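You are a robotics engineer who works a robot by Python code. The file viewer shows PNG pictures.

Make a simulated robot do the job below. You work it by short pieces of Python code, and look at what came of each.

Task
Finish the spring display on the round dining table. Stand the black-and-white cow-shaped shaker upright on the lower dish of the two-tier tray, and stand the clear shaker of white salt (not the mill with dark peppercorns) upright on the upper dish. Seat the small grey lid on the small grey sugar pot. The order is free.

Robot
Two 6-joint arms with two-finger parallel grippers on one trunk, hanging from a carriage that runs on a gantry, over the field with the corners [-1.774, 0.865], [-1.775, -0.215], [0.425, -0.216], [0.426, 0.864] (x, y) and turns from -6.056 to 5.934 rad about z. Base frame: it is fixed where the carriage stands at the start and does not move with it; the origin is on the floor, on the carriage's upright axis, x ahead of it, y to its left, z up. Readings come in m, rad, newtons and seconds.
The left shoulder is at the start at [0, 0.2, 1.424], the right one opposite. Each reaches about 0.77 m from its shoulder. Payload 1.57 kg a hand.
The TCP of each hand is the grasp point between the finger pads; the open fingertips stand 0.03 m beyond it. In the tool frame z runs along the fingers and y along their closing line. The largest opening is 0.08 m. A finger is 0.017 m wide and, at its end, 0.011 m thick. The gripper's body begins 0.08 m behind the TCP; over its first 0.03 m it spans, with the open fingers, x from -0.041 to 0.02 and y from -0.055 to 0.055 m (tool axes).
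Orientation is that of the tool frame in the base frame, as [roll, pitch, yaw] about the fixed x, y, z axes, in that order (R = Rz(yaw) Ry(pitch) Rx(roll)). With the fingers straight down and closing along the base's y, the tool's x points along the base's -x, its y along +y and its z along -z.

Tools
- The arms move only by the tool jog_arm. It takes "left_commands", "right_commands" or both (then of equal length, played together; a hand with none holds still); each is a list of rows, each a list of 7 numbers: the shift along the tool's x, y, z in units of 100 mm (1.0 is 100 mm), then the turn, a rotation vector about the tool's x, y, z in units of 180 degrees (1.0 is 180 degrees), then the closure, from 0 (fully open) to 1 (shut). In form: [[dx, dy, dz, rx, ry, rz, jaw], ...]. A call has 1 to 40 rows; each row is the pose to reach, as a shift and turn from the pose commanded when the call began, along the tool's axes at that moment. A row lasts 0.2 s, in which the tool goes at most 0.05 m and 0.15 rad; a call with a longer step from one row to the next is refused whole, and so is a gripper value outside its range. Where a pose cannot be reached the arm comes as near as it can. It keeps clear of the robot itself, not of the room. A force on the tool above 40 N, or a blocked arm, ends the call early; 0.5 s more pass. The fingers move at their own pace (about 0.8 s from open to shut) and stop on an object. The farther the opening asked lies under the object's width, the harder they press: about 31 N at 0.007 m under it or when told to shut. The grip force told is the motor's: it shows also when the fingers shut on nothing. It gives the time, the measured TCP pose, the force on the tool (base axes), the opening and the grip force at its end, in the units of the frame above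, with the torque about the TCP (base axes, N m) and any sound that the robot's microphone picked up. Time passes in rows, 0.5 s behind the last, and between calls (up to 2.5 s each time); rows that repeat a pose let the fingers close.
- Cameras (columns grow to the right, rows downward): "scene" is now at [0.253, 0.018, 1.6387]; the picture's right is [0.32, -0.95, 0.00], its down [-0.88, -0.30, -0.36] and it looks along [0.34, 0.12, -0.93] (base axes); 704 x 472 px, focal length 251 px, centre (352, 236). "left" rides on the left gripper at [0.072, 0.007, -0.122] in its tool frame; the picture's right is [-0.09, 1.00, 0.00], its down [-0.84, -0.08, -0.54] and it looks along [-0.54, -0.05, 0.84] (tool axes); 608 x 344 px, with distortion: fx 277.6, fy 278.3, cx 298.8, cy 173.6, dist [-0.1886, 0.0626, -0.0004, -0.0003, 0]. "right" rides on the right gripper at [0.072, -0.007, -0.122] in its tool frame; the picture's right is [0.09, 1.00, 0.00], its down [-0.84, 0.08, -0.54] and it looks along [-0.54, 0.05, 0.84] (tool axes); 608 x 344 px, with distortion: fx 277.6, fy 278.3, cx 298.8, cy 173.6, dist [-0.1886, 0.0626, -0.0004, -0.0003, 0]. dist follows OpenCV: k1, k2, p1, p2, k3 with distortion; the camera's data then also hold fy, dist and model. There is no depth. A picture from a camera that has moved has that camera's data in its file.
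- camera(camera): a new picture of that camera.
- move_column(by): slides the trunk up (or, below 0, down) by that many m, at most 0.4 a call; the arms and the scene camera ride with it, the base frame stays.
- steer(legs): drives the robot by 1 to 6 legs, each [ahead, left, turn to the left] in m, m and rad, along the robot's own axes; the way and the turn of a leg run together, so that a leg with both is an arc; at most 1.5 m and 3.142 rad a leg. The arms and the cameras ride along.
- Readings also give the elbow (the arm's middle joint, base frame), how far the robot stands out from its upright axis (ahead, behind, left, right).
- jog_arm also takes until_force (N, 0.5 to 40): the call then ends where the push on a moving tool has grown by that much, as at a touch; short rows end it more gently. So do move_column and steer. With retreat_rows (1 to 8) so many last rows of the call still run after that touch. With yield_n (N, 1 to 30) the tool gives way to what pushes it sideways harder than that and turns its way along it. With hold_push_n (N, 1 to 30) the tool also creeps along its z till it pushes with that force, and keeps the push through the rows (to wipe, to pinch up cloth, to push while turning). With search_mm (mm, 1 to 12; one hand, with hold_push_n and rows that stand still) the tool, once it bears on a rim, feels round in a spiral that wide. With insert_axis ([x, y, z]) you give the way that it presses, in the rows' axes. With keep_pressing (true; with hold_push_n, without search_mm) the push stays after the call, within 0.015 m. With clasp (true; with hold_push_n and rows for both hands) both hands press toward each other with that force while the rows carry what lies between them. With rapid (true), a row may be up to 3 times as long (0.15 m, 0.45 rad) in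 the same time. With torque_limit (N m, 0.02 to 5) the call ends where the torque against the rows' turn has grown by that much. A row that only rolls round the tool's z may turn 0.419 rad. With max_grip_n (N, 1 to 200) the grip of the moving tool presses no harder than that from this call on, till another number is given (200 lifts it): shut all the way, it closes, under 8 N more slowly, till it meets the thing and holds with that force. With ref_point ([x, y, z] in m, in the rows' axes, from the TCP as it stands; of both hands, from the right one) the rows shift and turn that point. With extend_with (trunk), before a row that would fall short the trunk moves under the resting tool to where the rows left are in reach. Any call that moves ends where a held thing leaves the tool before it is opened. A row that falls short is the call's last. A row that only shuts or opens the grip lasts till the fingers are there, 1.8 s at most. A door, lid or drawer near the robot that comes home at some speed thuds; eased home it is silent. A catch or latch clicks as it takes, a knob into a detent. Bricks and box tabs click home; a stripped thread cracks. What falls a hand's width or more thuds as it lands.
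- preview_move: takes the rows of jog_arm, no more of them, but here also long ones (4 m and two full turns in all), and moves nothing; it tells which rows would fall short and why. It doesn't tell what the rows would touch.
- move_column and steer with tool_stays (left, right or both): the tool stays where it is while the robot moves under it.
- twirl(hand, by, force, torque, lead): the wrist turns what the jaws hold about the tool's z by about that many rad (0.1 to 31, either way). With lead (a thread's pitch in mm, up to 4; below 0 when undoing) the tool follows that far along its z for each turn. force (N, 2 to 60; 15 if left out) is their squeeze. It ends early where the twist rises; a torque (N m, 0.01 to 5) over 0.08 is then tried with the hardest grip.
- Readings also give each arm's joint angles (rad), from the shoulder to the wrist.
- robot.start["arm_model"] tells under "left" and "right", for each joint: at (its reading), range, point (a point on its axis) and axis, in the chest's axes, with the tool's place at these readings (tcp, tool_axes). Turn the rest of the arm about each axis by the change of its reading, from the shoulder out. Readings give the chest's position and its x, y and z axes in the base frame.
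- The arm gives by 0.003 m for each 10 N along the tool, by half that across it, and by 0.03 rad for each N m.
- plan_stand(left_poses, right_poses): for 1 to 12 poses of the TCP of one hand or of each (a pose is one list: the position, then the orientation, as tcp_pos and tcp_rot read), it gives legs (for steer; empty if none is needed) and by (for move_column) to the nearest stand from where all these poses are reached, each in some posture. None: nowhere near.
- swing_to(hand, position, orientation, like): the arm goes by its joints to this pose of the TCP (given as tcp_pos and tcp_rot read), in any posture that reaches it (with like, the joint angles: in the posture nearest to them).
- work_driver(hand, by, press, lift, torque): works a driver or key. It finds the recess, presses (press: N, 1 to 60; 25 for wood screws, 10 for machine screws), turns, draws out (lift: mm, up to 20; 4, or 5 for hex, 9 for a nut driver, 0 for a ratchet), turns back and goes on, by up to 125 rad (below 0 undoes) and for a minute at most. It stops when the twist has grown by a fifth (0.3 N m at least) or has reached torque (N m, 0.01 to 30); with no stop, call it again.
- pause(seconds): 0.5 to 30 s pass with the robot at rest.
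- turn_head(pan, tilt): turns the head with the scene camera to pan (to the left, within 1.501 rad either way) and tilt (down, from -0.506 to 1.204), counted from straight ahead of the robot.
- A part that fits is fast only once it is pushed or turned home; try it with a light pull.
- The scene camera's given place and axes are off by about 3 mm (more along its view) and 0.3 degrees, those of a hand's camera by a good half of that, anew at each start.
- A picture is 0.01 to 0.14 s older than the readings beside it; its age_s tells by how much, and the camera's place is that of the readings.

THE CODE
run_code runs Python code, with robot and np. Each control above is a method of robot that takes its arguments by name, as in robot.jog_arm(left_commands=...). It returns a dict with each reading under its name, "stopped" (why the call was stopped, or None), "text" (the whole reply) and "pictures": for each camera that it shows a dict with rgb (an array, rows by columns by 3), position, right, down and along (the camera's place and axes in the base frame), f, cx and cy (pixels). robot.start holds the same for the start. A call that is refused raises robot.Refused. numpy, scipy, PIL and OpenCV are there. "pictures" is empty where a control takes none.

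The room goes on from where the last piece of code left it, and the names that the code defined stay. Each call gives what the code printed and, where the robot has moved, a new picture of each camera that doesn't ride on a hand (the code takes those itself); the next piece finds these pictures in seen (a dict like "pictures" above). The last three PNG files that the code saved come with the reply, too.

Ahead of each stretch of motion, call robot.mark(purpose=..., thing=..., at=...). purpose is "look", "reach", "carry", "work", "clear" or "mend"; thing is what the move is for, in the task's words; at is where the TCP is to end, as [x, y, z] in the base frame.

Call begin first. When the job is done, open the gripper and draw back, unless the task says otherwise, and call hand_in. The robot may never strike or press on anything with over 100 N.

Request:
begin()

```text
The code runs in /workdir/runs/start0.
time: 0.0
left_tcp_pos: [0.5198, 0.1997, 1.0057]
left_tcp_rot: [-3.141, 1.0, -3.141]
left_ft_force: [0.6, 0.3, -0.5]
left_moment: [0.0, -0.02, 0.01]
left_opening: 0.08
left_grasp_force: 0.1
left_joint angles: [0.0, 0.199, 0.0, 1.485, 0.0, -0.684, 0.0]
left_elbow: [0.0948, 0.1981, 1.1338]
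right_tcp_pos: [0.5189, -0.1993, 1.0416]
right_tcp_rot: [-3.142, 0.999, -3.141]
right_ft_force: [1.2, -0.2, -0.1]
right_moment: [-0.01, -0.01, 0.03]
right_opening: 0.0798
right_grasp_force: 0.0
right_joint angles: [0.0, 0.206, 0.0, 1.63, 0.0, -0.836, 0.0]
right_elbow: [0.0925, -0.1989, 1.1335]
trunk travel left (down, up): [-0.583, 0.053]
robot x, y, heading: [-0.0007, -0.0037, 0.003]
stands out: [0.549, 0.094, 0.263, 0.263]
chest position: [0.0004, -0.0012, 1.4218]
chest axes: [[1.0, 0.0, 0.0], [0.0, 1.0, 0.0], [0.0, 0.0, 1.0]]
head pan, tilt: [0.326, 1.201]
at 0 s; pictures: scene
```

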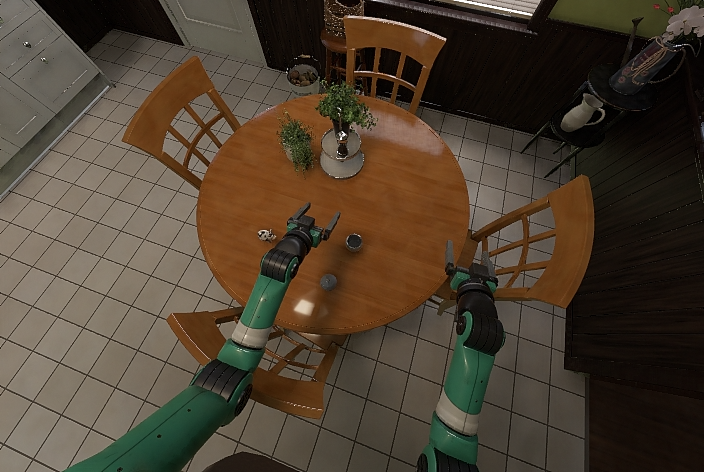

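```python
import numpy as np, cv2, json
from PIL import Image
print(robot.start.keys())
print(robot.start['arm_model'])
def save(p,name,crop=None,s=1):
    im=Image.fromarray(np.asarray(p['rgb']).astype(np.uint8))
    if crop: im=im.crop(crop)
    im=im.resize((int(im.width*s),int(im.height*s)),Image.LANCZOS)
    im.save(name)
P={}
for c in ['scene','left','right']:
    r=robot.camera(camera=c); P[c]=r['pictures'][c]
    print(c,{k:v for k,v in P[c].items() if k!='rgb'})
save(P['scene'],'s.png',(190,70,480,340),4)
save(P['left'],'l.png',None,2)
save(P['right'],'r.png',None,2)
```

```text
dict_keys(['stopped', 'text', 'time', 'left_tcp_pos', 'left_tcp_rot', 'left_ft_force', 'left_moment', 'left_opening', 'left_grasp_force', 'left_joint angles', 'left_elbow', 'right_tcp_pos', 'right_tcp_rot', 'right_ft_force', 'right_moment', 'right_opening', 'right_grasp_force', 'right_joint angles', 'right_elbow', 'trunk travel left (down, up)', 'robot x, y, heading', 'stands out', 'chest position', 'chest axes', 'head pan, tilt', 'pictures', 'arm_model'])
{'left': {'at': [0.00017, 0.19949, 0.0, 1.48493, 0.0, -0.68434, -0.00017], 'range': [[-1.8675, 1.8675], [-1.15192, 2.16421], [0.0, 0.0], [0.03491, 2.56563], [-2.86234, 2.86234], [-0.95993, 2.00713], [-3.00197, 3.00197]], 'point': [[0.0, 0.1996, 0.0952], [0.0, 0.1996, 0.0], [0.018, 0.1996, -0.089], [0.0928, 0.1996, -0.2903], [0.1713, 0.1996, -0.3149], [0.3302, 0.1996, -0.2968], [0.3891, 0.1996, -0.3346]], 'axis': [[0.0, 0.0, 1.0], [0.0001, -1.0, 0.0], [0.0, 0.0, 0.0], [0.0001, -1.0, 0.0], [-0.9935, -0.0001, -0.1134], [0.0001, -1.0, 0.0], [-0.8415, -0.0001, 0.5402]], 'slides': [False, False, False, False, False, False, False], 'tcp': [0.5195, 0.1996, -0.4183], 'tool_axes': [[-0.5402, 0.0, -0.8415], [0.0, 1.0, 0.0001], [0.8415, 0.0001, -0.5402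]]}, 'right': {'at': [0.0, 0.20508, 0.0, 1.63014, -0.00017, -0.83531, 0.00017], 'range': [[-1.8675, 1.8675], [-1.15192, 2.16421], [0.0, 0.0], [0.03491, 2.56563], [-2.86234, 2.86234], [-0.95993, 2.00713], [-3.00197, 3.00197]], 'point': [[0.0, -0.1996, 0.0952], [0.0, -0.1996, 0.0], [0.0185, -0.1996, -0.0889], [0.0944, -0.1996, -0.2897], [0.1758, -0.1996, -0.3023], [0.3301, -0.1996, -0.2605], [0.389, -0.1996, -0.2983]], 'axis': [[0.0, 0.0, -1.0], [0.0, -1.0, 0.0], [0.0, 0.0, 0.0], [0.0, -1.0, 0.0], [0.9652, 0.0, 0.2614], [0.0, -1.0, 0.0002], [0.8415, -0.0001, -0.5403]], 'slides': [False, False, False, False, False, False, False], 'tcp': [0.5194, -0.1996, -0.3821], 'tool_axes': [[-0.5403, 0.0001, -0.8415], [0.0002, 1.0, 0.0], [0.8415, -0.0001, -0.5403]]}}
scene {'position': array([0.253 , 0.018 , 1.6387]), 'right': array([ 0.3214, -0.9469,  0.    ]), 'down': array([-0.8826, -0.2996, -0.3624]), 'along': array([ 0.3431,  0.1165, -0.932 ]), 'f': 251.1, 'cx': 352.0, 'cy': 236.0, 'age_s': 0.033}
left {'position': array([0.3791, 0.2065, 1.0104]), 'right': array([0.051 , 0.9956, 0.0775]), 'down': array([-0.0062, -0.0773,  0.997 ]), 'along': array([ 0.9987, -0.0513,  0.0022]), 'f': 277.6, 'cx': 298.8, 'cy': 173.6, 'fy': 278.3, 'dist': array([-0.1886,  0.0626, -0.0004, -0.0003,  0.    ]), 'model': 'radial', 'age_s': 0.029}
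right {'position': array([ 0.3793, -0.2053,  1.0451]), 'right': array([-0.0493,  0.9958, -0.078 ]), 'down': array([-0.0051,  0.0778,  0.997 ]), 'along': array([0.9988, 0.0496, 0.0012]), 'f': 277.6, 'cx': 298.8, 'cy': 173.6, 'fy': 278.3, 'dist': array([-0.1886,  0.0626, -0.0004, -0.0003,  0.    ]), 'model': 'radial', 'age_s': 0.054}
at 0 s; pictures: s.png, l.png, r.png
```

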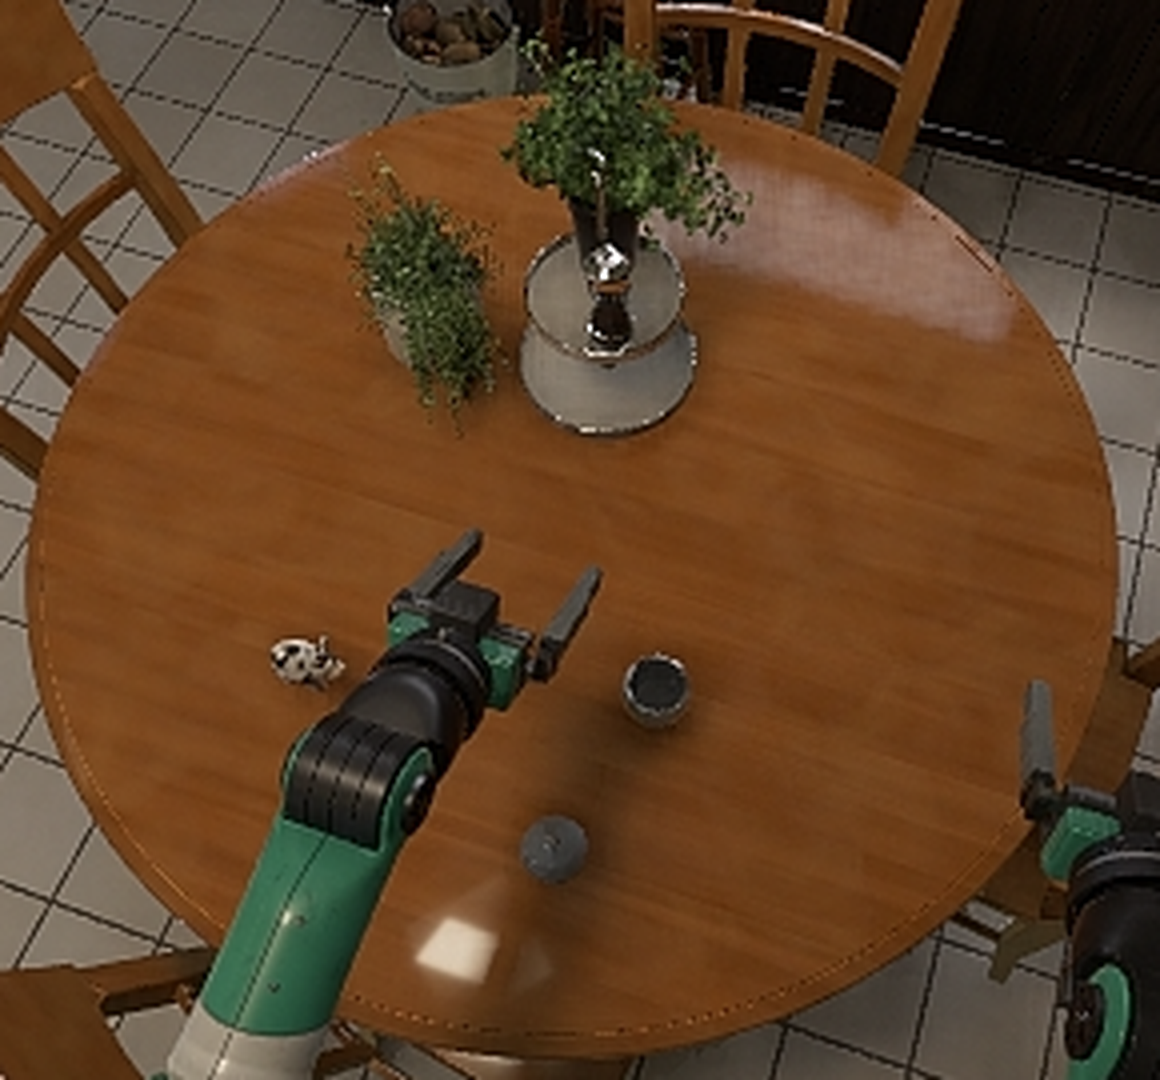

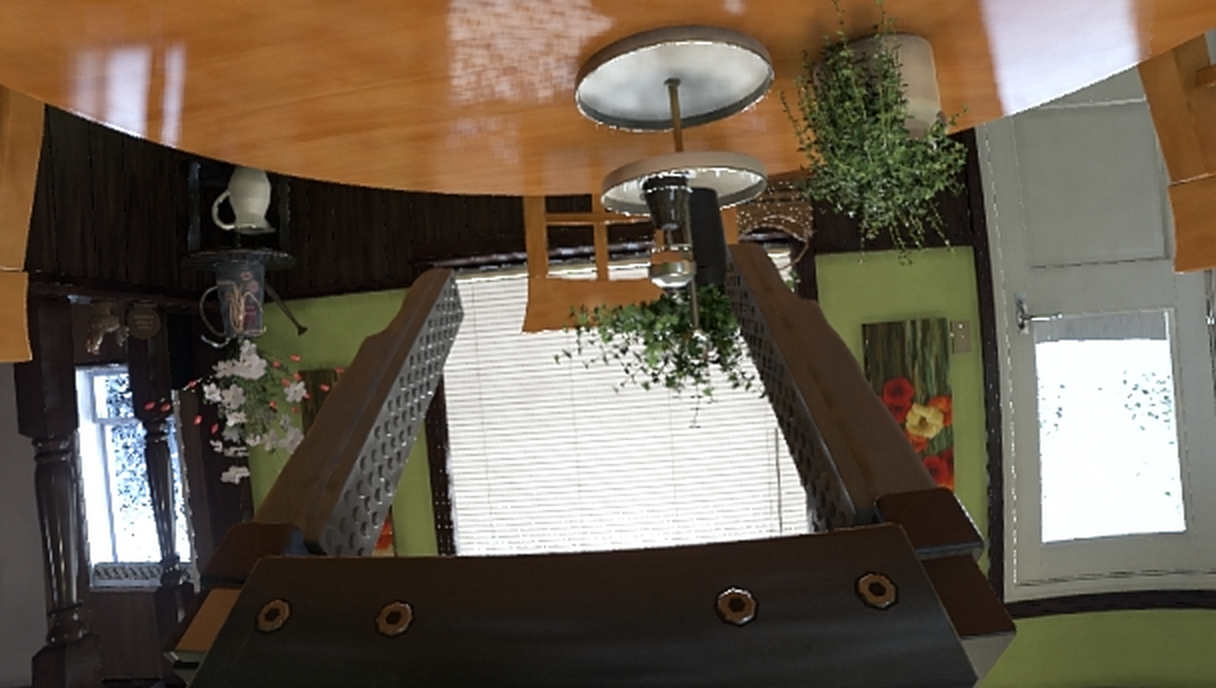

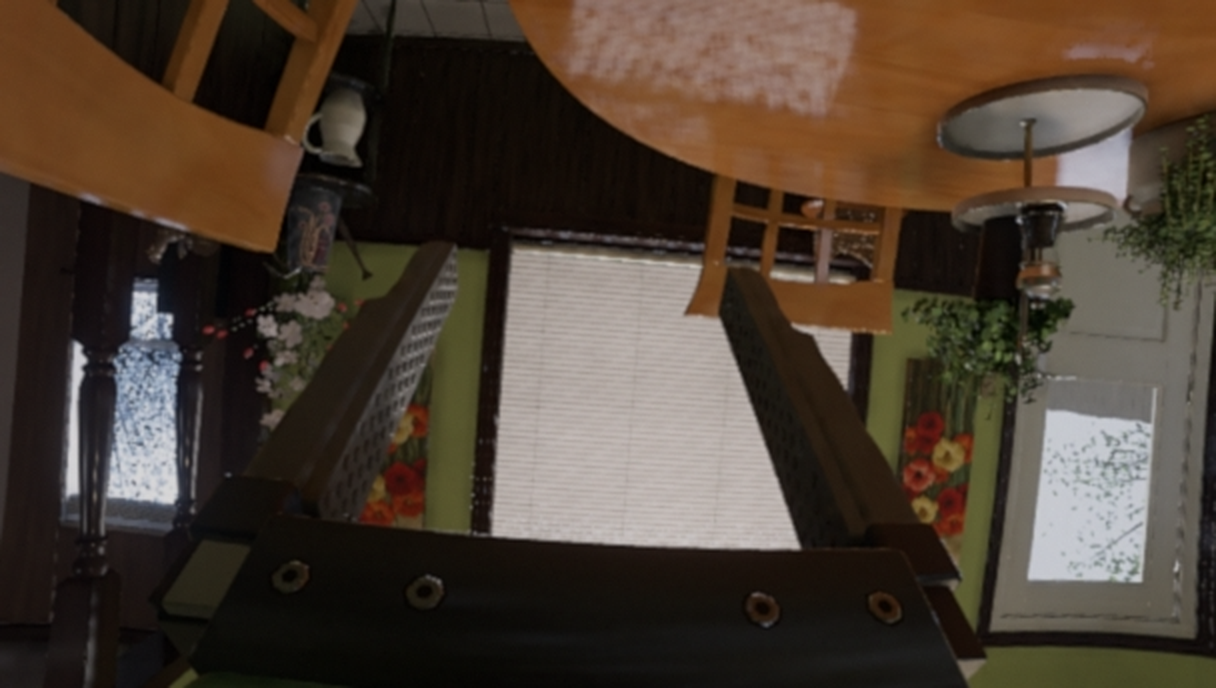

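```python
from scipy.spatial.transform import Rotation as Rot
def ray(p,u,v):
    if 'dist' in p:
        K=np.array([[p['f'],0,p['cx']],[0,p['fy'],p['cy']],[0,0,1]])
        x,y=cv2.undistortPointsIter(np.array([[[u,v]]],float),K,np.array(p['dist']),None,None,(3,100,1e-9))[0,0]
    else:
        x=(u-p['cx'])/p['f']; y=(v-p['cy'])/p['f']
    d=p['right']*x+p['down']*y+p['along']
    return np.array(p['position']),d/np.linalg.norm(d)
def onz(p,u,v,z):
    o,d=ray(p,u,v); return o+d*(z-o[2])/d[2]
def tri(*obs):
    A=np.zeros((3,3));b=np.zeros(3);rs=[]
    for p,u,v in obs:
        o,d=ray(p,u,v);M=np.eye(3)-np.outer(d,d);A+=M;b+=M@o;rs.append((o,M))
    X=np.linalg.solve(A,b)
    return X,[round(float(np.linalg.norm(M@(X-o))),4) for o,M in rs]
def proj(p,X):
    X=np.atleast_2d(X)-p['position']
    x=X@p['right'];y=X@p['down'];z=X@p['along'];x=x/z;y=y/z
    if 'dist' in p:
        k1,k2,p1,p2,k3=p['dist'];r2=x*x+y*y;k=1+k1*r2+k2*r2*r2
        x,y=x*k+2*p1*x*y+p2*(r2+2*x*x),y*k+p1*(r2+2*y*y)+2*p2*x*y
        return np.c_[x*p['f']+p['cx'],y*p['fy']+p['cy']]
    return np.c_[x*p['f']+p['cx'],y*p['f']+p['cy']]
from PIL import ImageDraw
def zoom(p,name,crop,s,pts=None,step=10,gain=1.0,grid=True):
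    a=np.clip(np.asarray(p['rgb']).astype(float)*gain,0,255).astype(np.uint8)
    im=Image.fromarray(a).crop(crop); im=im.resize((int(im.width*s),int(im.height*s)),Image.BICUBIC)
    d=ImageDraw.Draw(im)
    if grid:
      for u in range((crop[0]//step+1)*step,crop[2],step):
        x=(u+.5-crop[0])*s; d.line([x,0,x,7],fill='yellow'); d.text((x+2,7),str(u),fill='yellow')
      for v in range((crop[1]//step+1)*step,crop[3],step):
        y=(v+.5-crop[1])*s; d.line([0,y,7,y],fill='yellow'); d.text((9,y-4),str(v),fill='yellow')
    if pts is not None:
        for u,v in pts:
            x=(u+.5-crop[0])*s;y=(v+.5-crop[1])*s; d.ellipse([x-1.5,y-1.5,x+1.5,y+1.5],fill='cyan')
    im.save(name)
np.set_printoptions(precision=4,suppress=True)
P0=dict(P)
zoom(P['scene'],'s.png',(300,80,390,190),10)
zoom(P['left'],'l.png',(260,0,420,220),5)
zoom(P['right'],'r.png',(440,20,600,220),5)
```

```text
at 0 s; pictures: s.png, l.png, r.png
```

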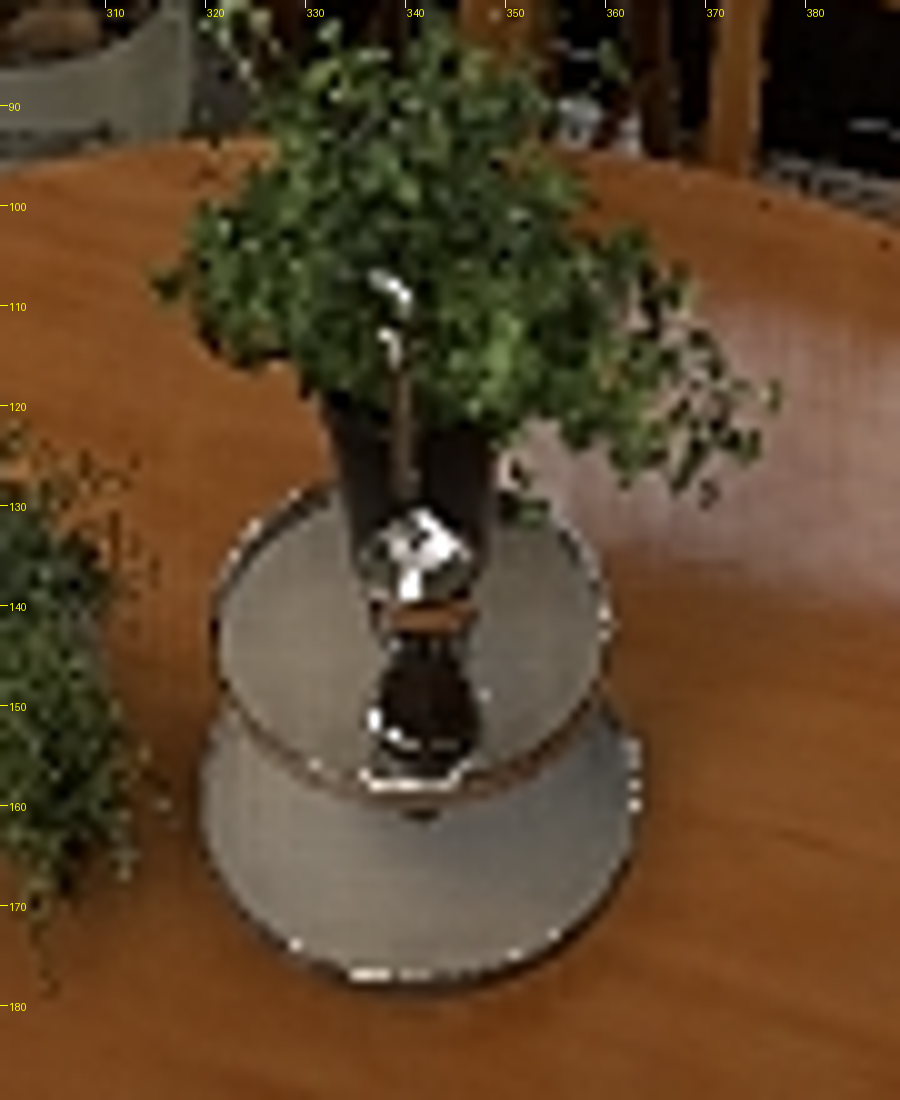

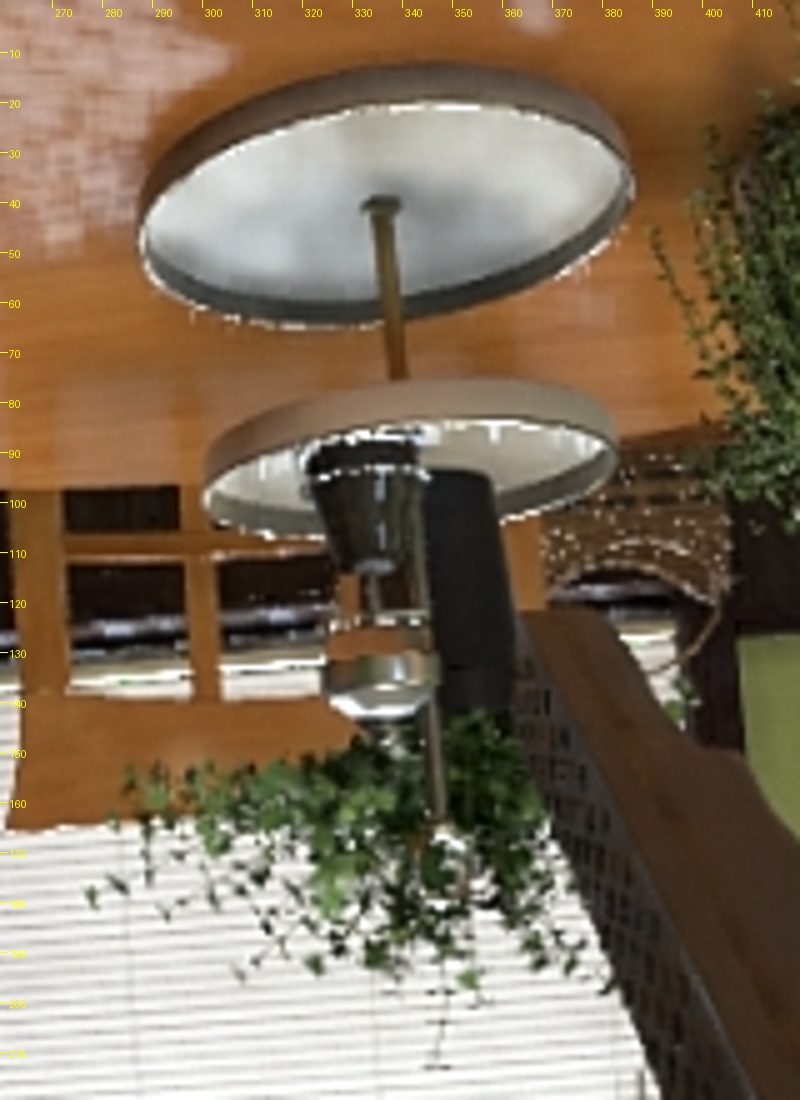

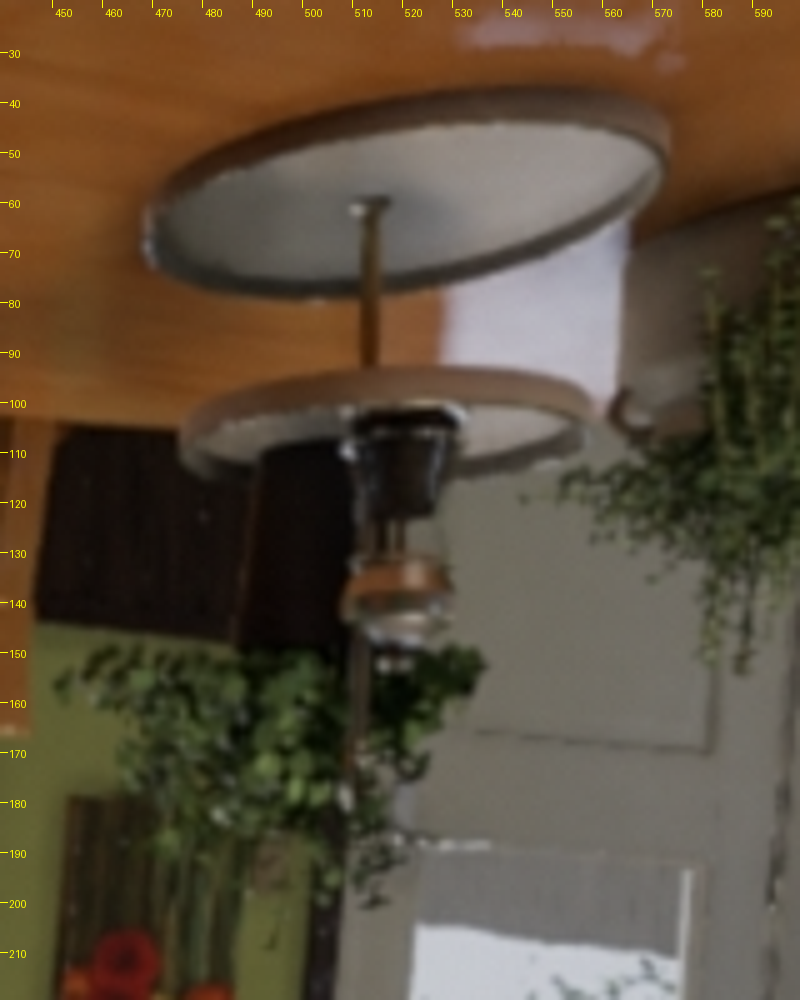

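```python
S,L,R_=P0['scene'],P0['left'],P0['right']
print('post base',tri((S,341.5,160),(L,335.7,40),(R_,513.5,60)))
print('mill top',tri((S,341.3,133),(L,337,149),(R_,518.5,153)))
print('handle top',tri((S,338.5,108),(L,349,179),(R_,509,181)))
from scipy.optimize import least_squares
def fitcirc(obs,x0):
    def f(x):
        r=[]
        th=np.linspace(0,2*np.pi,1441)
        C=np.c_[x[0]+x[3]*np.cos(th),x[1]+x[3]*np.sin(th),np.full_like(th,x[2])]
        for p,pts in obs:
            q=proj(p,C)
            for u in pts:
                u=np.array(u,float)
                i=np.argmin(np.linalg.norm(q[:-1]-u,axis=1)); t=q[i+1]-q[i]; t/=np.linalg.norm(t)
                e=u-q[i]; r.append(t[0]*e[1]-t[1]*e[0])
        return np.array(r)
    s=least_squares(f,x0,diff_step=1e-4,x_scale=0.01); return s.x,np.round(s.fun,1)
def circ(c,r,n=60):
    th=np.linspace(0,2*np.pi,n,endpoint=False); return np.c_[c[0]+r*np.cos(th),c[1]+r*np.sin(th),np.full(n,c[2])]
low=fitcirc([(S,[(336,177),(329,174),(351,175),(363,158),(319.7,160),(355,173)]),(L,[(345,20.5),(320,23.5),(287.5,48),(299,61),(320,64.5),(371,55),(386,37),(370,23.5)]),(R_,[(469,68),(500,79),(540,44),(510,47),(572,53),(540,73)])],[0.95,0.25,0.78,0.1]);print(low)
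up=fitcirc([(S,[(340,158),(331,156),(321,143),(324,133),(360,141),(329,129)]),(L,[(300.5,99),(315,106.5),(350,83.5),(370,84.5),(383,91),(365,102.5),(320,88)]),(R_,[(476,111),(500,102),(530,100),(557,106),(545,112)])],[0.95,0.25,0.88,0.09]);print(up)
tab=fitcirc([(S,[(197,213),(469.3,218),(333,333.5),(400,318),(240,303),(267,108.5),(430,127),(320,94)]),(L,[(150,84),(250,97),(50,65),(500,59),(560,35)]),(R_,[(260,17),(290,53),(340,81),(400,98)])],[0.7,0.25,0.75,0.53]);print(tab)
for n,uv in dict(cow=(266,235),pot=(354,243),lid=(328,282),plant=(295,152)).items(): print(n,onz(S,*uv,0.77))
zoom(S,'s.png',(245,200,375,300),9)
```

```text
post base (array([0.891 , 0.2752, 0.7612]), [0.0062, 0.0046, 0.0022])
mill top (array([0.8436, 0.2515, 0.9731]), [0.0051, 0.0031, 0.0037])
handle top (array([0.8898, 0.2747, 1.0275]), [0.0056, 0.0033, 0.0029])
(array([0.8891, 0.2716, 0.7742, 0.0925]), array([ 0.5,  0.7, -1.2, -2.5,  1.7, -1.5, -0.9,  0. ,  0.9,  1.3,  0.8,
        1. , -0.1, -1. , -0.3, -1.4,  1.2,  1.2,  0. , -1.6]))
(array([0.8893, 0.2725, 0.8747, 0.0767]), array([ 0.1,  0.6,  1.4,  1.6, -2.5,  1.1,  0.9,  1. , -0.5, -0.9, -1.3,
        0.9, -0.2, -0.3,  0.5,  1. ,  0. , -2.3]))
(array([0.7457, 0.2561, 0.7579, 0.5451]), array([ 0.7, -2.4, -0.8, -0.3,  0.2,  1.1, -2.1, -0.5, -4.3, -0.2,  2.7,
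       -0.1, -0.9,  1.4,  1.6,  0.5,  0.4]))
cow [0.4738 0.4306 0.77  ]
pot [0.549  0.1108 0.77  ]
lid [0.3841 0.1504 0.77  ]
plant [0.8588 0.4805 0.77  ]
at 0 s; pictures: s.png
```

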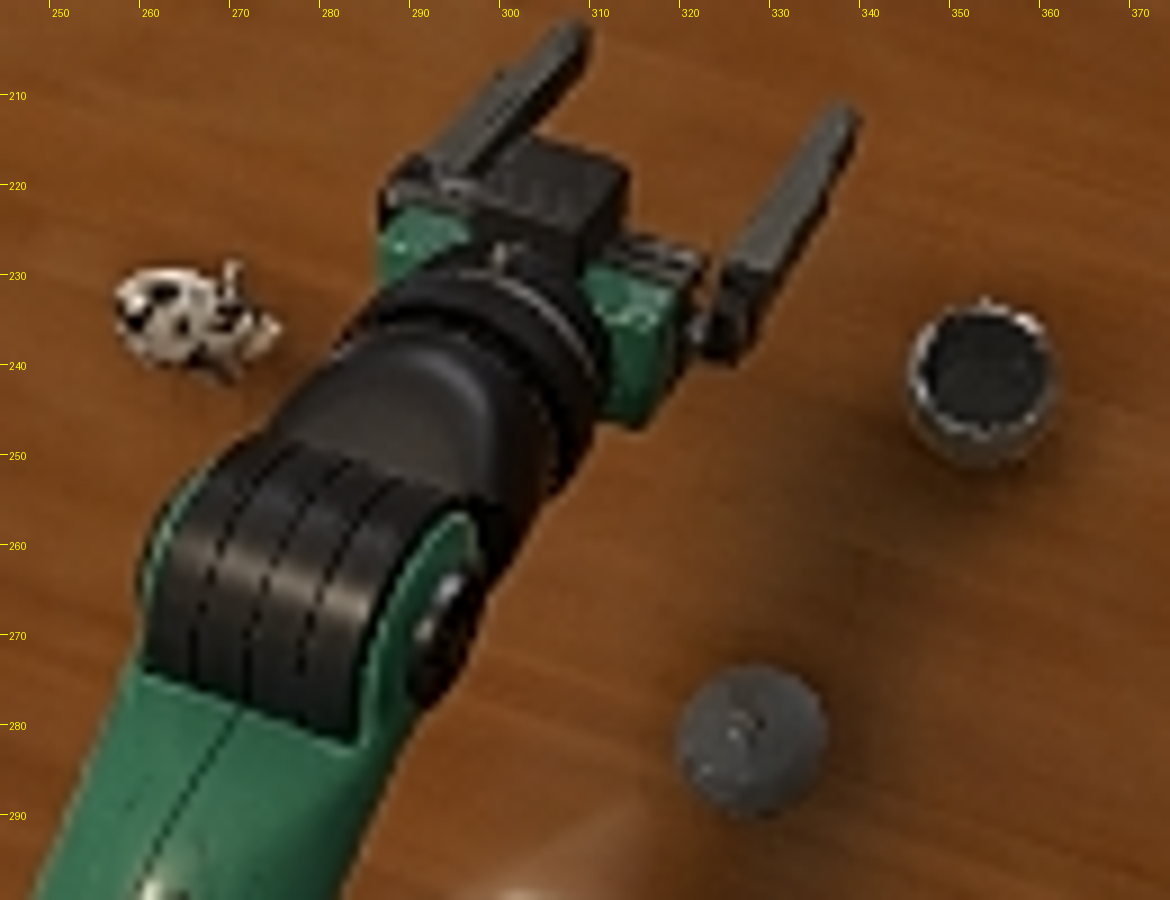

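```python
print('far chair top corner',tri((S,446,39),(L,261.5,165.5),(R_,343,157)))
for uv in [(168,315),(200,368),(255,402),(322,418),(587,176),(593,240),(567,307),(195,56),(123,138)]: print(uv,onz(S,*uv,0.99))
print('table plant top',tri((S,286,113),(L,452,128)))
print('foliage right tip',tri((S,376,119),(L,278,178),(R_,452,157)))
AM=robot.start['arm_model']
def fk(h,q,full=False):
    m=AM[h];Rm=np.eye(3);t=np.zeros(3);pts=[]
    for i in range(7):
        a=np.array(m['axis'][i]);p=np.array(m['point'][i]);pts.append(Rm@p+t)
        if i==2: continue
        Ri=Rot.from_rotvec(a/np.linalg.norm(a)*(q[i]-m['at'][i])).as_matrix()
        t=t+Rm@(p-Ri@p);Rm=Rm@Ri
    T=Rm@np.array(m['tcp'])+t;A=Rm@np.array(m['tool_axes']).T
    return (T,A,pts) if full else (T,A)
st=robot.start
for h in ['left','right']:
    T,A=fk(h,st[h+'_joint angles']);print(T+st['chest position'],st[h+'_tcp_pos']);print(A-Rot.from_euler('xyz',st[h+'_tcp_rot']).as_matrix())
zoom(S,'s.png',(0,0,704,472),2,step=50,gain=1.6)
```

```text
far chair top corner (array([1.4424, 0.013 , 0.9703]), [0.0026, 0.0029, 0.0017])
(168, 315) [0.1475 0.4621 0.99  ]
(200, 368) [0.0707 0.3256 0.99  ]
(255, 402) [0.0512 0.1754 0.99  ]
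(322, 418) [0.0711 0.0248 0.99  ]
(587, 176) [ 0.9089 -0.5177  0.99  ]
(593, 240) [ 0.694  -0.5334  0.99  ]
(567, 307) [ 0.4842 -0.4705  0.99  ]
(195, 56) [1.0007 0.909  0.99  ]
(123, 138) [0.5767 0.9181 0.99  ]
table plant top (array([0.886 , 0.4816, 0.9489]), [0.0046, 0.0046])
foliage right tip (array([0.9079, 0.1444, 1.0022]), [0.0116, 0.0157, 0.0171])
[0.5197 0.1983 1.0033] [0.5198, 0.1997, 1.0057]
[[ 0.      0.0002 -0.    ]
 [ 0.0002  0.      0.0001]
 [ 0.      0.0003  0.    ]]
[ 0.5201 -0.2008  1.04  ] [0.5189, -0.1993, 1.0416]
[[ 0.0009  0.001   0.0006]
 [ 0.0004  0.     -0.0009]
 [-0.0006 -0.0002  0.0009]]
at 0 s; pictures: s.png
```

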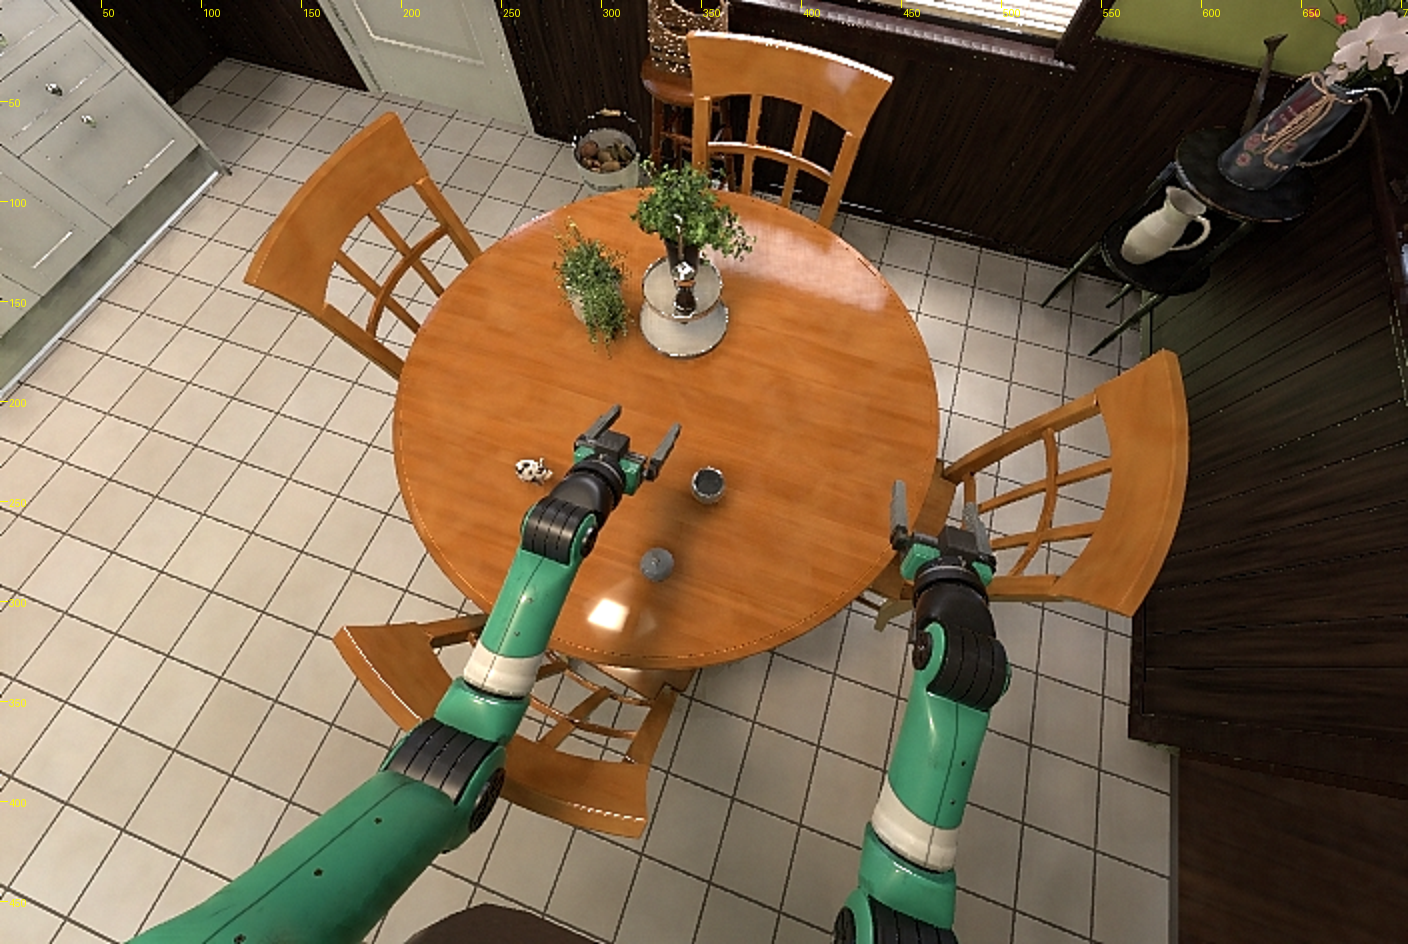

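```python
def ori(az,tilt,roll=0):
    # tool z: tilt from straight down toward azimuth; camera (tool +x) under / behind
    R0=np.array([[-1,0,0],[0,1,0],[0,0,-1.]])
    return Rot.from_euler('z',az,degrees=True).as_matrix()@Rot.from_euler('y',-tilt,degrees=True).as_matrix()@R0@Rot.from_euler('z',roll,degrees=True).as_matrix()
L1=np.hypot(0.0928,0.2903);a1=np.arctan2(0.0928,0.2903)-0.19949
L2=np.hypot(0.2374,0.0065);a2=np.arctan2(0.2374,0.0065)-(0.19949+1.48493)
L3=np.hypot(0.1893,0.1215)
RNG=np.array(AM['left']['range'])
def Rz(a): return Rot.from_euler('z',a).as_matrix()
def ik(h,p,Rm,stand):
    x,y,hd,cz=stand; sg=1 if h=='left' else -1
    B=Rz(-hd); p=B@(np.array(p)-[x,y,cz])-[0,sg*0.1996,0]; Rm=B@Rm
    w=p-L3*Rm[:,2]; out=[]
    for flip in (0,1):
        az=np.arctan2(w[1],w[0]); d=np.hypot(w[0],w[1])
        if flip: az=(az+2*np.pi)%(2*np.pi)-np.pi; d=-d
        D=np.hypot(d,w[2]); c=(D*D-L1*L1-L2*L2)/(2*L1*L2)
        if abs(c)>1: continue
        e=np.arccos(c); a=np.arctan2(d,-w[2])-np.arctan2(L2*np.sin(e),L1+L2*np.cos(e))
        q2=a-a1; q4=a+e-a2-q2
        F=ori(np.degrees(az),np.degrees(q2+q4)); M=F.T@Rm
        al,be,ga=Rot.from_matrix(M).as_euler('ZYZ')
        for (A,Bb,G) in ((al,be,ga),(al+np.pi,-be,ga+np.pi)):
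            A=(A+np.pi)%(2*np.pi)-np.pi;G=(G+np.pi)%(2*np.pi)-np.pi
            q=np.array([sg*az,q2,0,q4,-sg*A,-Bb,-sg*G])
            m=np.minimum(q-RNG[:,0],RNG[:,1]-q);m[2]=9;m[3]=min(m[3],e-0.15)
            out.append((m.min(),q))
    out.sort(key=lambda t:-t[0]); return out
import warnings; warnings.filterwarnings('ignore')
for h in ['left','right']:
    q=np.array([.3,.1,0,1.2,.7,-.5,.4]);T,A=fk(h,q);print(ik(h,T,A,(0,0,0,0))[:2])
def mg(h,p,Rm,stand,neg=True):
    o=[t for t in ik(h,p,Rm,stand) if (not neg or abs(t[1][4])<2.3)]
    return o[0][0] if o else -1
res=[]
for x in (0.3,0.36,0.42):
 for y in (0.3,0.4,0.5,0.6):
  for hd in (0,-0.3,-0.6):
   for cz in (1.25,1.3,1.35,1.4):
    s=(x,y,hd,cz)
    m=[mg('left',(0.475,0.44,0.785),ori(-78,52),s),mg('left',(0.46,0.51,0.88),ori(-78,45),s),max(mg('left',(0.83,0.28,0.795),ori(a,52),s) for a in(-25,-10)),mg('left',(0.86,0.325,0.92),ori(-35,60),s),max(mg('left',(0.47,0.3,0.81),ori(a,60),s) for a in(-90,-60,-30))]
    res.append((min(m),s,np.round(m,2)))
res.sort(key=lambda t:-t[0])
for r in res[:15]: print(r)
```

```text
[(np.float64(0.45995716146404964), array([ 0.2997,  0.1   ,  0.    ,  1.2001,  0.6996, -0.5   ,  0.4005])), (np.float64(0.26092439790405386), array([ 0.2997,  0.1   ,  0.    ,  1.2001, -2.442 ,  0.5   , -2.741 ]))]
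[(np.float64(0.4600961010163707), array([ 0.2998,  0.1   ,  0.    ,  1.2001,  0.6998, -0.4998,  0.4004])), (np.float64(0.2607802766509906), array([ 0.2998,  0.1   ,  0.    ,  1.2001, -2.4418,  0.4998, -2.7412]))]
(np.float64(0.0015028192294248566), (0.42, 0.4, -0.6, 1.4), array([0.43, 0.  , 0.29, 0.56, 0.38]))
(np.float64(-0.015573345599029897), (0.42, 0.4, -0.3, 1.35), array([ 0.37, -0.02,  0.49,  0.36,  0.5 ]))
(np.float64(-0.04188926718144281), (0.3, 0.4, -0.6, 1.35), array([ 0.35, -0.04,  0.24,  0.36,  0.7 ]))
(np.float64(-0.050115867140982706), (0.42, 0.3, -0.3, 1.4), array([ 0.4 , -0.05,  0.41,  0.43,  0.59]))
(np.float64(-0.051327394396200265), (0.42, 0.5, -0.6, 1.35), array([ 0.25, -0.05,  0.14,  0.29,  0.54]))
(np.float64(-0.053492475684962404), (0.42, 0.5, 0, 1.25), array([ 0.4 , -0.05,  0.27,  0.09,  0.35]))
(np.float64(-0.05856907346396367), (0.36, 0.5, -0.3, 1.25), array([ 0.42, -0.06,  0.33,  0.08,  0.35]))
(np.float64(-0.06300832232668774), (0.36, 0.4, -0.6, 1.35), array([ 0.34, -0.06,  0.55,  0.35,  0.65]))
(np.float64(-0.07571318989009601), (0.36, 0.3, -0.6, 1.4), array([ 0.39, -0.08,  0.45,  0.35,  0.55]))
(np.float64(-0.09307672965901181), (0.42, 0.3, -0.6, 1.4), array([ 0.37, -0.09,  0.67,  0.4 ,  0.48]))
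(np.float64(-0.10448125332126224), (0.36, 0.4, -0.3, 1.3), array([-0.1 , -0.08,  0.45,  0.18,  0.67]))
(np.float64(-0.10448125332126224), (0.36, 0.4, -0.3, 1.35), array([-0.1 ,  0.03,  0.03,  0.39,  0.75]))
(np.float64(-0.1307906847857767), (0.42, 0.4, -0.3, 1.3), array([ 0.24, -0.13,  0.59,  0.15,  0.5 ]))
(np.float64(-0.13822161057532534), (0.42, 0.4, -0.6, 1.35), array([ 0.26, -0.14,  0.62,  0.35,  0.17]))
(np.float64(-0.1602290839062135), (0.3, 0.4, -0.3, 1.3), array([ 0.57, -0.16,  0.18,  0.25,  0.78]))
at 0 s; pictures: none, as the robot has not moved
```

```python
def mb(h,p,Rm,stand,br):
    o=[t for t in ik(h,p,Rm,stand) if np.sign(t[1][5])==br]
    return o[0][0] if o else -1
res=[]
for x in (0.3,0.36,0.42):
 for y in (0.1,0.18,0.26,0.34,0.42):
  for hd in (0,-0.3,-0.6):
   for cz in (1.3,1.34,1.38,1.42):
    s=(x,y,hd,cz)
    for br in (-1,1):
     m=[mb('left',(0.475,0.44,0.785),ori(-78,52),s,br),mb('left',(0.465,0.49,0.84),ori(-78,52),s,br),mb('left',(0.6,0.37,0.85),ori(-50,52),s,br)]
     if min(m)<0: continue
     m+=[mb('left',(0.83,0.29,0.795),ori(-25,52),s,br),mb('left',(0.86,0.325,0.94),ori(-35,60),s,br),max(mg('left',(0.47,0.3,0.81),ori(a,60),s) for a in(-90,-60,-30))]
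     if min(m)<0.05: continue
     lid=[max(mb('right',p,ori(a,t),s,-1) for a in (0,45,90)) for t in (25,40) for p in ((0.385,0.152,0.85),(0.55,0.11,0.87))]
     res.append((round(min(m),2),s,br,np.round(m,2),np.round(lid,2)))
res.sort(key=lambda t:-t[0])
for r in res[:25]: print(r)
```

```text
(np.float64(0.21), (0.36, 0.26, -0.6, 1.42), 1, array([0.24, 0.21, 0.31, 0.31, 0.64, 0.56]), array([-0.09, -0.14, -0.02,  0.29]))
(np.float64(0.21), (0.42, 0.26, -0.3, 1.42), 1, array([0.37, 0.21, 0.36, 0.29, 0.56, 0.6 ]), array([ 0.1 , -0.06,  0.22,  0.18]))
(np.float64(0.2), (0.42, 0.34, -0.6, 1.42), 1, array([0.47, 0.22, 0.38, 0.37, 0.2 , 0.57]), array([ 0.14, -0.15,  0.24,  0.18]))
(np.float64(0.18), (0.36, 0.42, -0.6, 1.38), -1, array([0.44, 0.21, 0.41, 0.18, 0.4 , 0.77]), array([-0.4 , -0.39, -0.24, -0.12]))
(np.float64(0.13), (0.3, 0.42, -0.6, 1.34), -1, array([0.17, 0.13, 0.46, 0.3 , 0.26, 0.73]), array([-0.46, -0.5 , -0.3 , -0.2 ]))
(np.float64(0.11), (0.36, 0.42, -0.6, 1.34), -1, array([0.34, 0.11, 0.31, 0.5 , 0.23, 0.68]), array([-0.55, -0.55, -0.24, -0.26]))
(np.float64(0.1), (0.3, 0.34, -0.6, 1.38), -1, array([0.31, 0.1 , 0.15, 0.21, 0.31, 0.69]), array([-0.12, -0.31,  0.28,  0.05]))
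(np.float64(0.1), (0.3, 0.34, -0.6, 1.38), 1, array([0.35, 0.1 , 0.59, 0.21, 0.28, 0.69]), array([-0.12, -0.31,  0.28,  0.05]))
(np.float64(0.1), (0.36, 0.34, -0.3, 1.38), -1, array([0.37, 0.14, 0.43, 0.1 , 0.35, 0.7 ]), array([ 0.17, -0.28,  0.17,  0.13]))
(np.float64(0.1), (0.36, 0.34, -0.3, 1.38), 1, array([0.37, 0.14, 0.58, 0.1 , 0.17, 0.7 ]), array([ 0.17, -0.28,  0.17,  0.13]))
(np.float64(0.1), (0.36, 0.34, -0.6, 1.38), 1, array([0.34, 0.1 , 0.43, 0.5 , 0.19, 0.57]), array([-0.05, -0.33, -0.06,  0.05]))
(np.float64(0.09), (0.42, 0.34, -0.3, 1.38), -1, array([0.22, 0.09, 0.46, 0.52, 0.36, 0.35]), array([ 0.07, -0.22,  0.04,  0.07]))
(np.float64(0.08), (0.3, 0.18, -0.6, 1.38), 1, array([0.27, 0.08, 0.12, 0.49, 0.66, 0.34]), array([-0.14, -0.32,  0.19,  0.02]))
(np.float64(0.07), (0.36, 0.18, -0.6, 1.38), 1, array([0.26, 0.08, 0.07, 0.76, 0.67, 0.31]), array([-0.09, -0.27,  0.39, -0.01]))
(np.float64(0.07), (0.42, 0.34, -0.6, 1.38), -1, array([0.21, 0.07, 0.28, 0.62, 0.37, 0.42]), array([ 0.03, -0.31,  0.14,  0.04]))
(np.float64(0.07), (0.42, 0.34, -0.6, 1.38), 1, array([0.31, 0.07, 0.28, 0.7 , 0.08, 0.42]), array([ 0.03, -0.31,  0.14,  0.04]))
(np.float64(0.07), (0.42, 0.42, 0, 1.3), -1, array([0.07, 0.11, 0.24, 0.46, 0.12, 0.5 ]), array([-0.32, -0.29, -0.31, -0.2 ]))
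(np.float64(0.06), (0.42, 0.18, -0.6, 1.38), 1, array([0.1 , 0.11, 0.06, 0.85, 0.71, 0.3 ]), array([-0.08, -0.2 , -0.02, -0.07]))
(np.float64(0.06), (0.42, 0.26, 0, 1.38), 1, array([0.18, 0.06, 0.61, 0.25, 0.42, 0.45]), array([-0.01, -0.28,  0.16, -0.04]))
(np.float64(0.05), (0.36, 0.18, -0.3, 1.38), 1, array([0.28, 0.05, 0.29, 0.53, 0.62, 0.36]), array([-0.13, -0.31, -0.05, -0.03]))
(np.float64(0.05), (0.36, 0.26, -0.3, 1.38), 1, array([0.29, 0.05, 0.63, 0.4 , 0.44, 0.45]), array([ 0.08, -0.28,  0.25,  0.13]))
(np.float64(0.05), (0.42, 0.18, -0.3, 1.38), 1, array([0.29, 0.05, 0.11, 0.73, 0.63, 0.33]), array([-0.07, -0.16,  0.06,  0.09]))
(np.float64(0.05), (0.42, 0.26, -0.6, 1.42), 1, array([0.05, 0.22, 0.29, 0.56, 0.67, 0.53]), array([ 0.08, -0.09,  0.21,  0.35]))
at 0 s; pictures: none, as the robot has not moved
```

```python
from scipy.spatial.transform import Slerp
from scipy.interpolate import PchipInterpolator
last=dict(robot.start); JAW={'left':0.0,'right':0.0}
def pose(h): return np.array(last[h+'_tcp_pos']),Rot.from_euler('xyz',last[h+'_tcp_rot']).as_matrix()
def stand(): 
    c=last['chest position']; return (c[0],c[1],last['robot x, y, heading'][2],c[2])
def path(h,wps,vmax=0.04,wmax=0.12,n=None,start=None,ease=True):
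    p0,R0=start if start is not None else pose(h)
    ps=[p0]+[np.array(w[0],float) for w in wps];Rs=[R0]+[w[1] for w in wps];js=[JAW[h]]
    for w in wps: js.append(w[2] if len(w)>2 else js[-1])
    t=[0]
    for i in range(1,len(ps)):
        t.append(t[-1]+max(np.linalg.norm(ps[i]-ps[i-1])/vmax,Rot.from_matrix(Rs[i-1].T@Rs[i]).magnitude()/wmax,1e-3))
    t=np.array(t)
    if n is None: n=max(2,int(np.ceil(t[-1]*(1.25 if ease else 1)))+(1 if ease else 0))
    u=np.arange(1,n+1)/n
    if ease:
        a=0.2; u=np.where(u<a,u*u/(2*a),np.where(u>1-a,1-a-(1-u)**2/(2*a),u-a/2))/(1-a)
    s=np.clip(u*t[-1],0,t[-1])
    return list(zip(PchipInterpolator(t,np.array(ps))(s),Slerp(t,Rot.from_matrix(np.array(Rs)))(s).as_matrix(),np.interp(s,t,js)))
def rows(h,pl,start=None):
    p0,R0=start if start is not None else pose(h)
    return [[float(v) for v in (*(R0.T@(p-p0)*10),*(Rot.from_matrix(R0.T@Rm).as_rotvec()/np.pi),j)] for p,Rm,j in pl]
def check(h,pl,s=None,q=None,verbose=False):
    s=s or stand(); q=np.array(last[h+'_joint angles'] if q is None else q); ms=[]
    for p,Rm,j in pl:
        o=ik(h,p,Rm,s)
        if not o: ms.append(-9); continue
        m,qn=min(o,key=lambda t:np.abs(t[1]-q).sum()); ms.append(round(float(m),2))
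        if verbose: print(np.round(p,3),np.round(qn,2),round(m,2))
        q=qn
    return ms,q
def show(r,hs=('left','right')):
    print('t',r.get('time'),'stopped:',r['stopped'])
    for h in hs: print(h,*[f"{k}={r.get(h+'_'+k)}" for k in ('tcp_pos','tcp_rot','ft_force','moment','opening','grasp_force','joint angles')])
    print('chest',r.get('chest position'),r.get('robot x, y, heading'))
    for ln in r['text'].split('\n'):
        if not ln.startswith(('left_','right_','time','chest','robot x','stands','head pan','trunk travel')): print('>>',ln)
def run(pls,**kw):
    r=robot.jog_arm(**{h+'_commands':rows(h,pl) for h,pl in pls.items()},**kw)
    for h,pl in pls.items(): JAW[h]=float(pl[-1][2])
    last.update(r); show(r,tuple(pls)); return r
def cam(c): return robot.camera(camera=c)['pictures'][c]
pl=path('left',[((0.31,0.2,1.0),ori(0,52))])
print(check('left',pl))
pv=robot.preview_move(left_commands=rows('left',pl));print(pv['text'])
if min(check('left',pl)[0])>0.02:
    robot.mark(purpose='reach',thing='cow-shaped shaker (draw the hand in for the drive to the table)',at=[0.31,0.2,1.0])
    run({'left':pl})
```

```text
([0.25, 0.2, 0.16, 0.13, 0.12, 0.12, 0.14, 0.14], array([ 0.009 , -0.4599,  0.    ,  2.1843,  0.013 , -0.8168, -0.0163]))
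every row is in reach
t 2.1 stopped: None
left tcp_pos=[0.3097, 0.2019, 1.0002] tcp_rot=[3.137, 0.911, 3.139] ft_force=[-0.4, 0.9, -0.2] moment=[-0.01, -0.01, -0.03] opening=0.08 grasp_force=0.0 joint angles=[0.002, -0.461, 0.0, 2.173, -0.002, -0.801, -0.002]
chest [0.0004, -0.0012, 1.4218] [-0.0007, -0.0037, 0.003]
>> left joints allow a turn about the tool's z of: [2.967, -2.967]
at 2 s; pictures: scene
```

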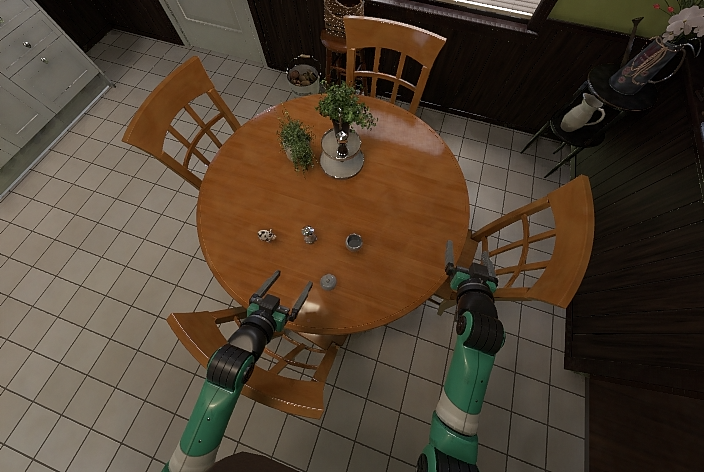

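```python
S1=seen['scene'];L1p=cam('left')
zoom(S1,'s.png',(245,210,375,300),9)
zoom(L1p,'l.png',(0,0,608,344),2,step=50)
zoom(L1p,'l2.png',(180,0,540,90),4,step=10)
```

```text
at 2 s; pictures: s.png, l.png, l2.png
```

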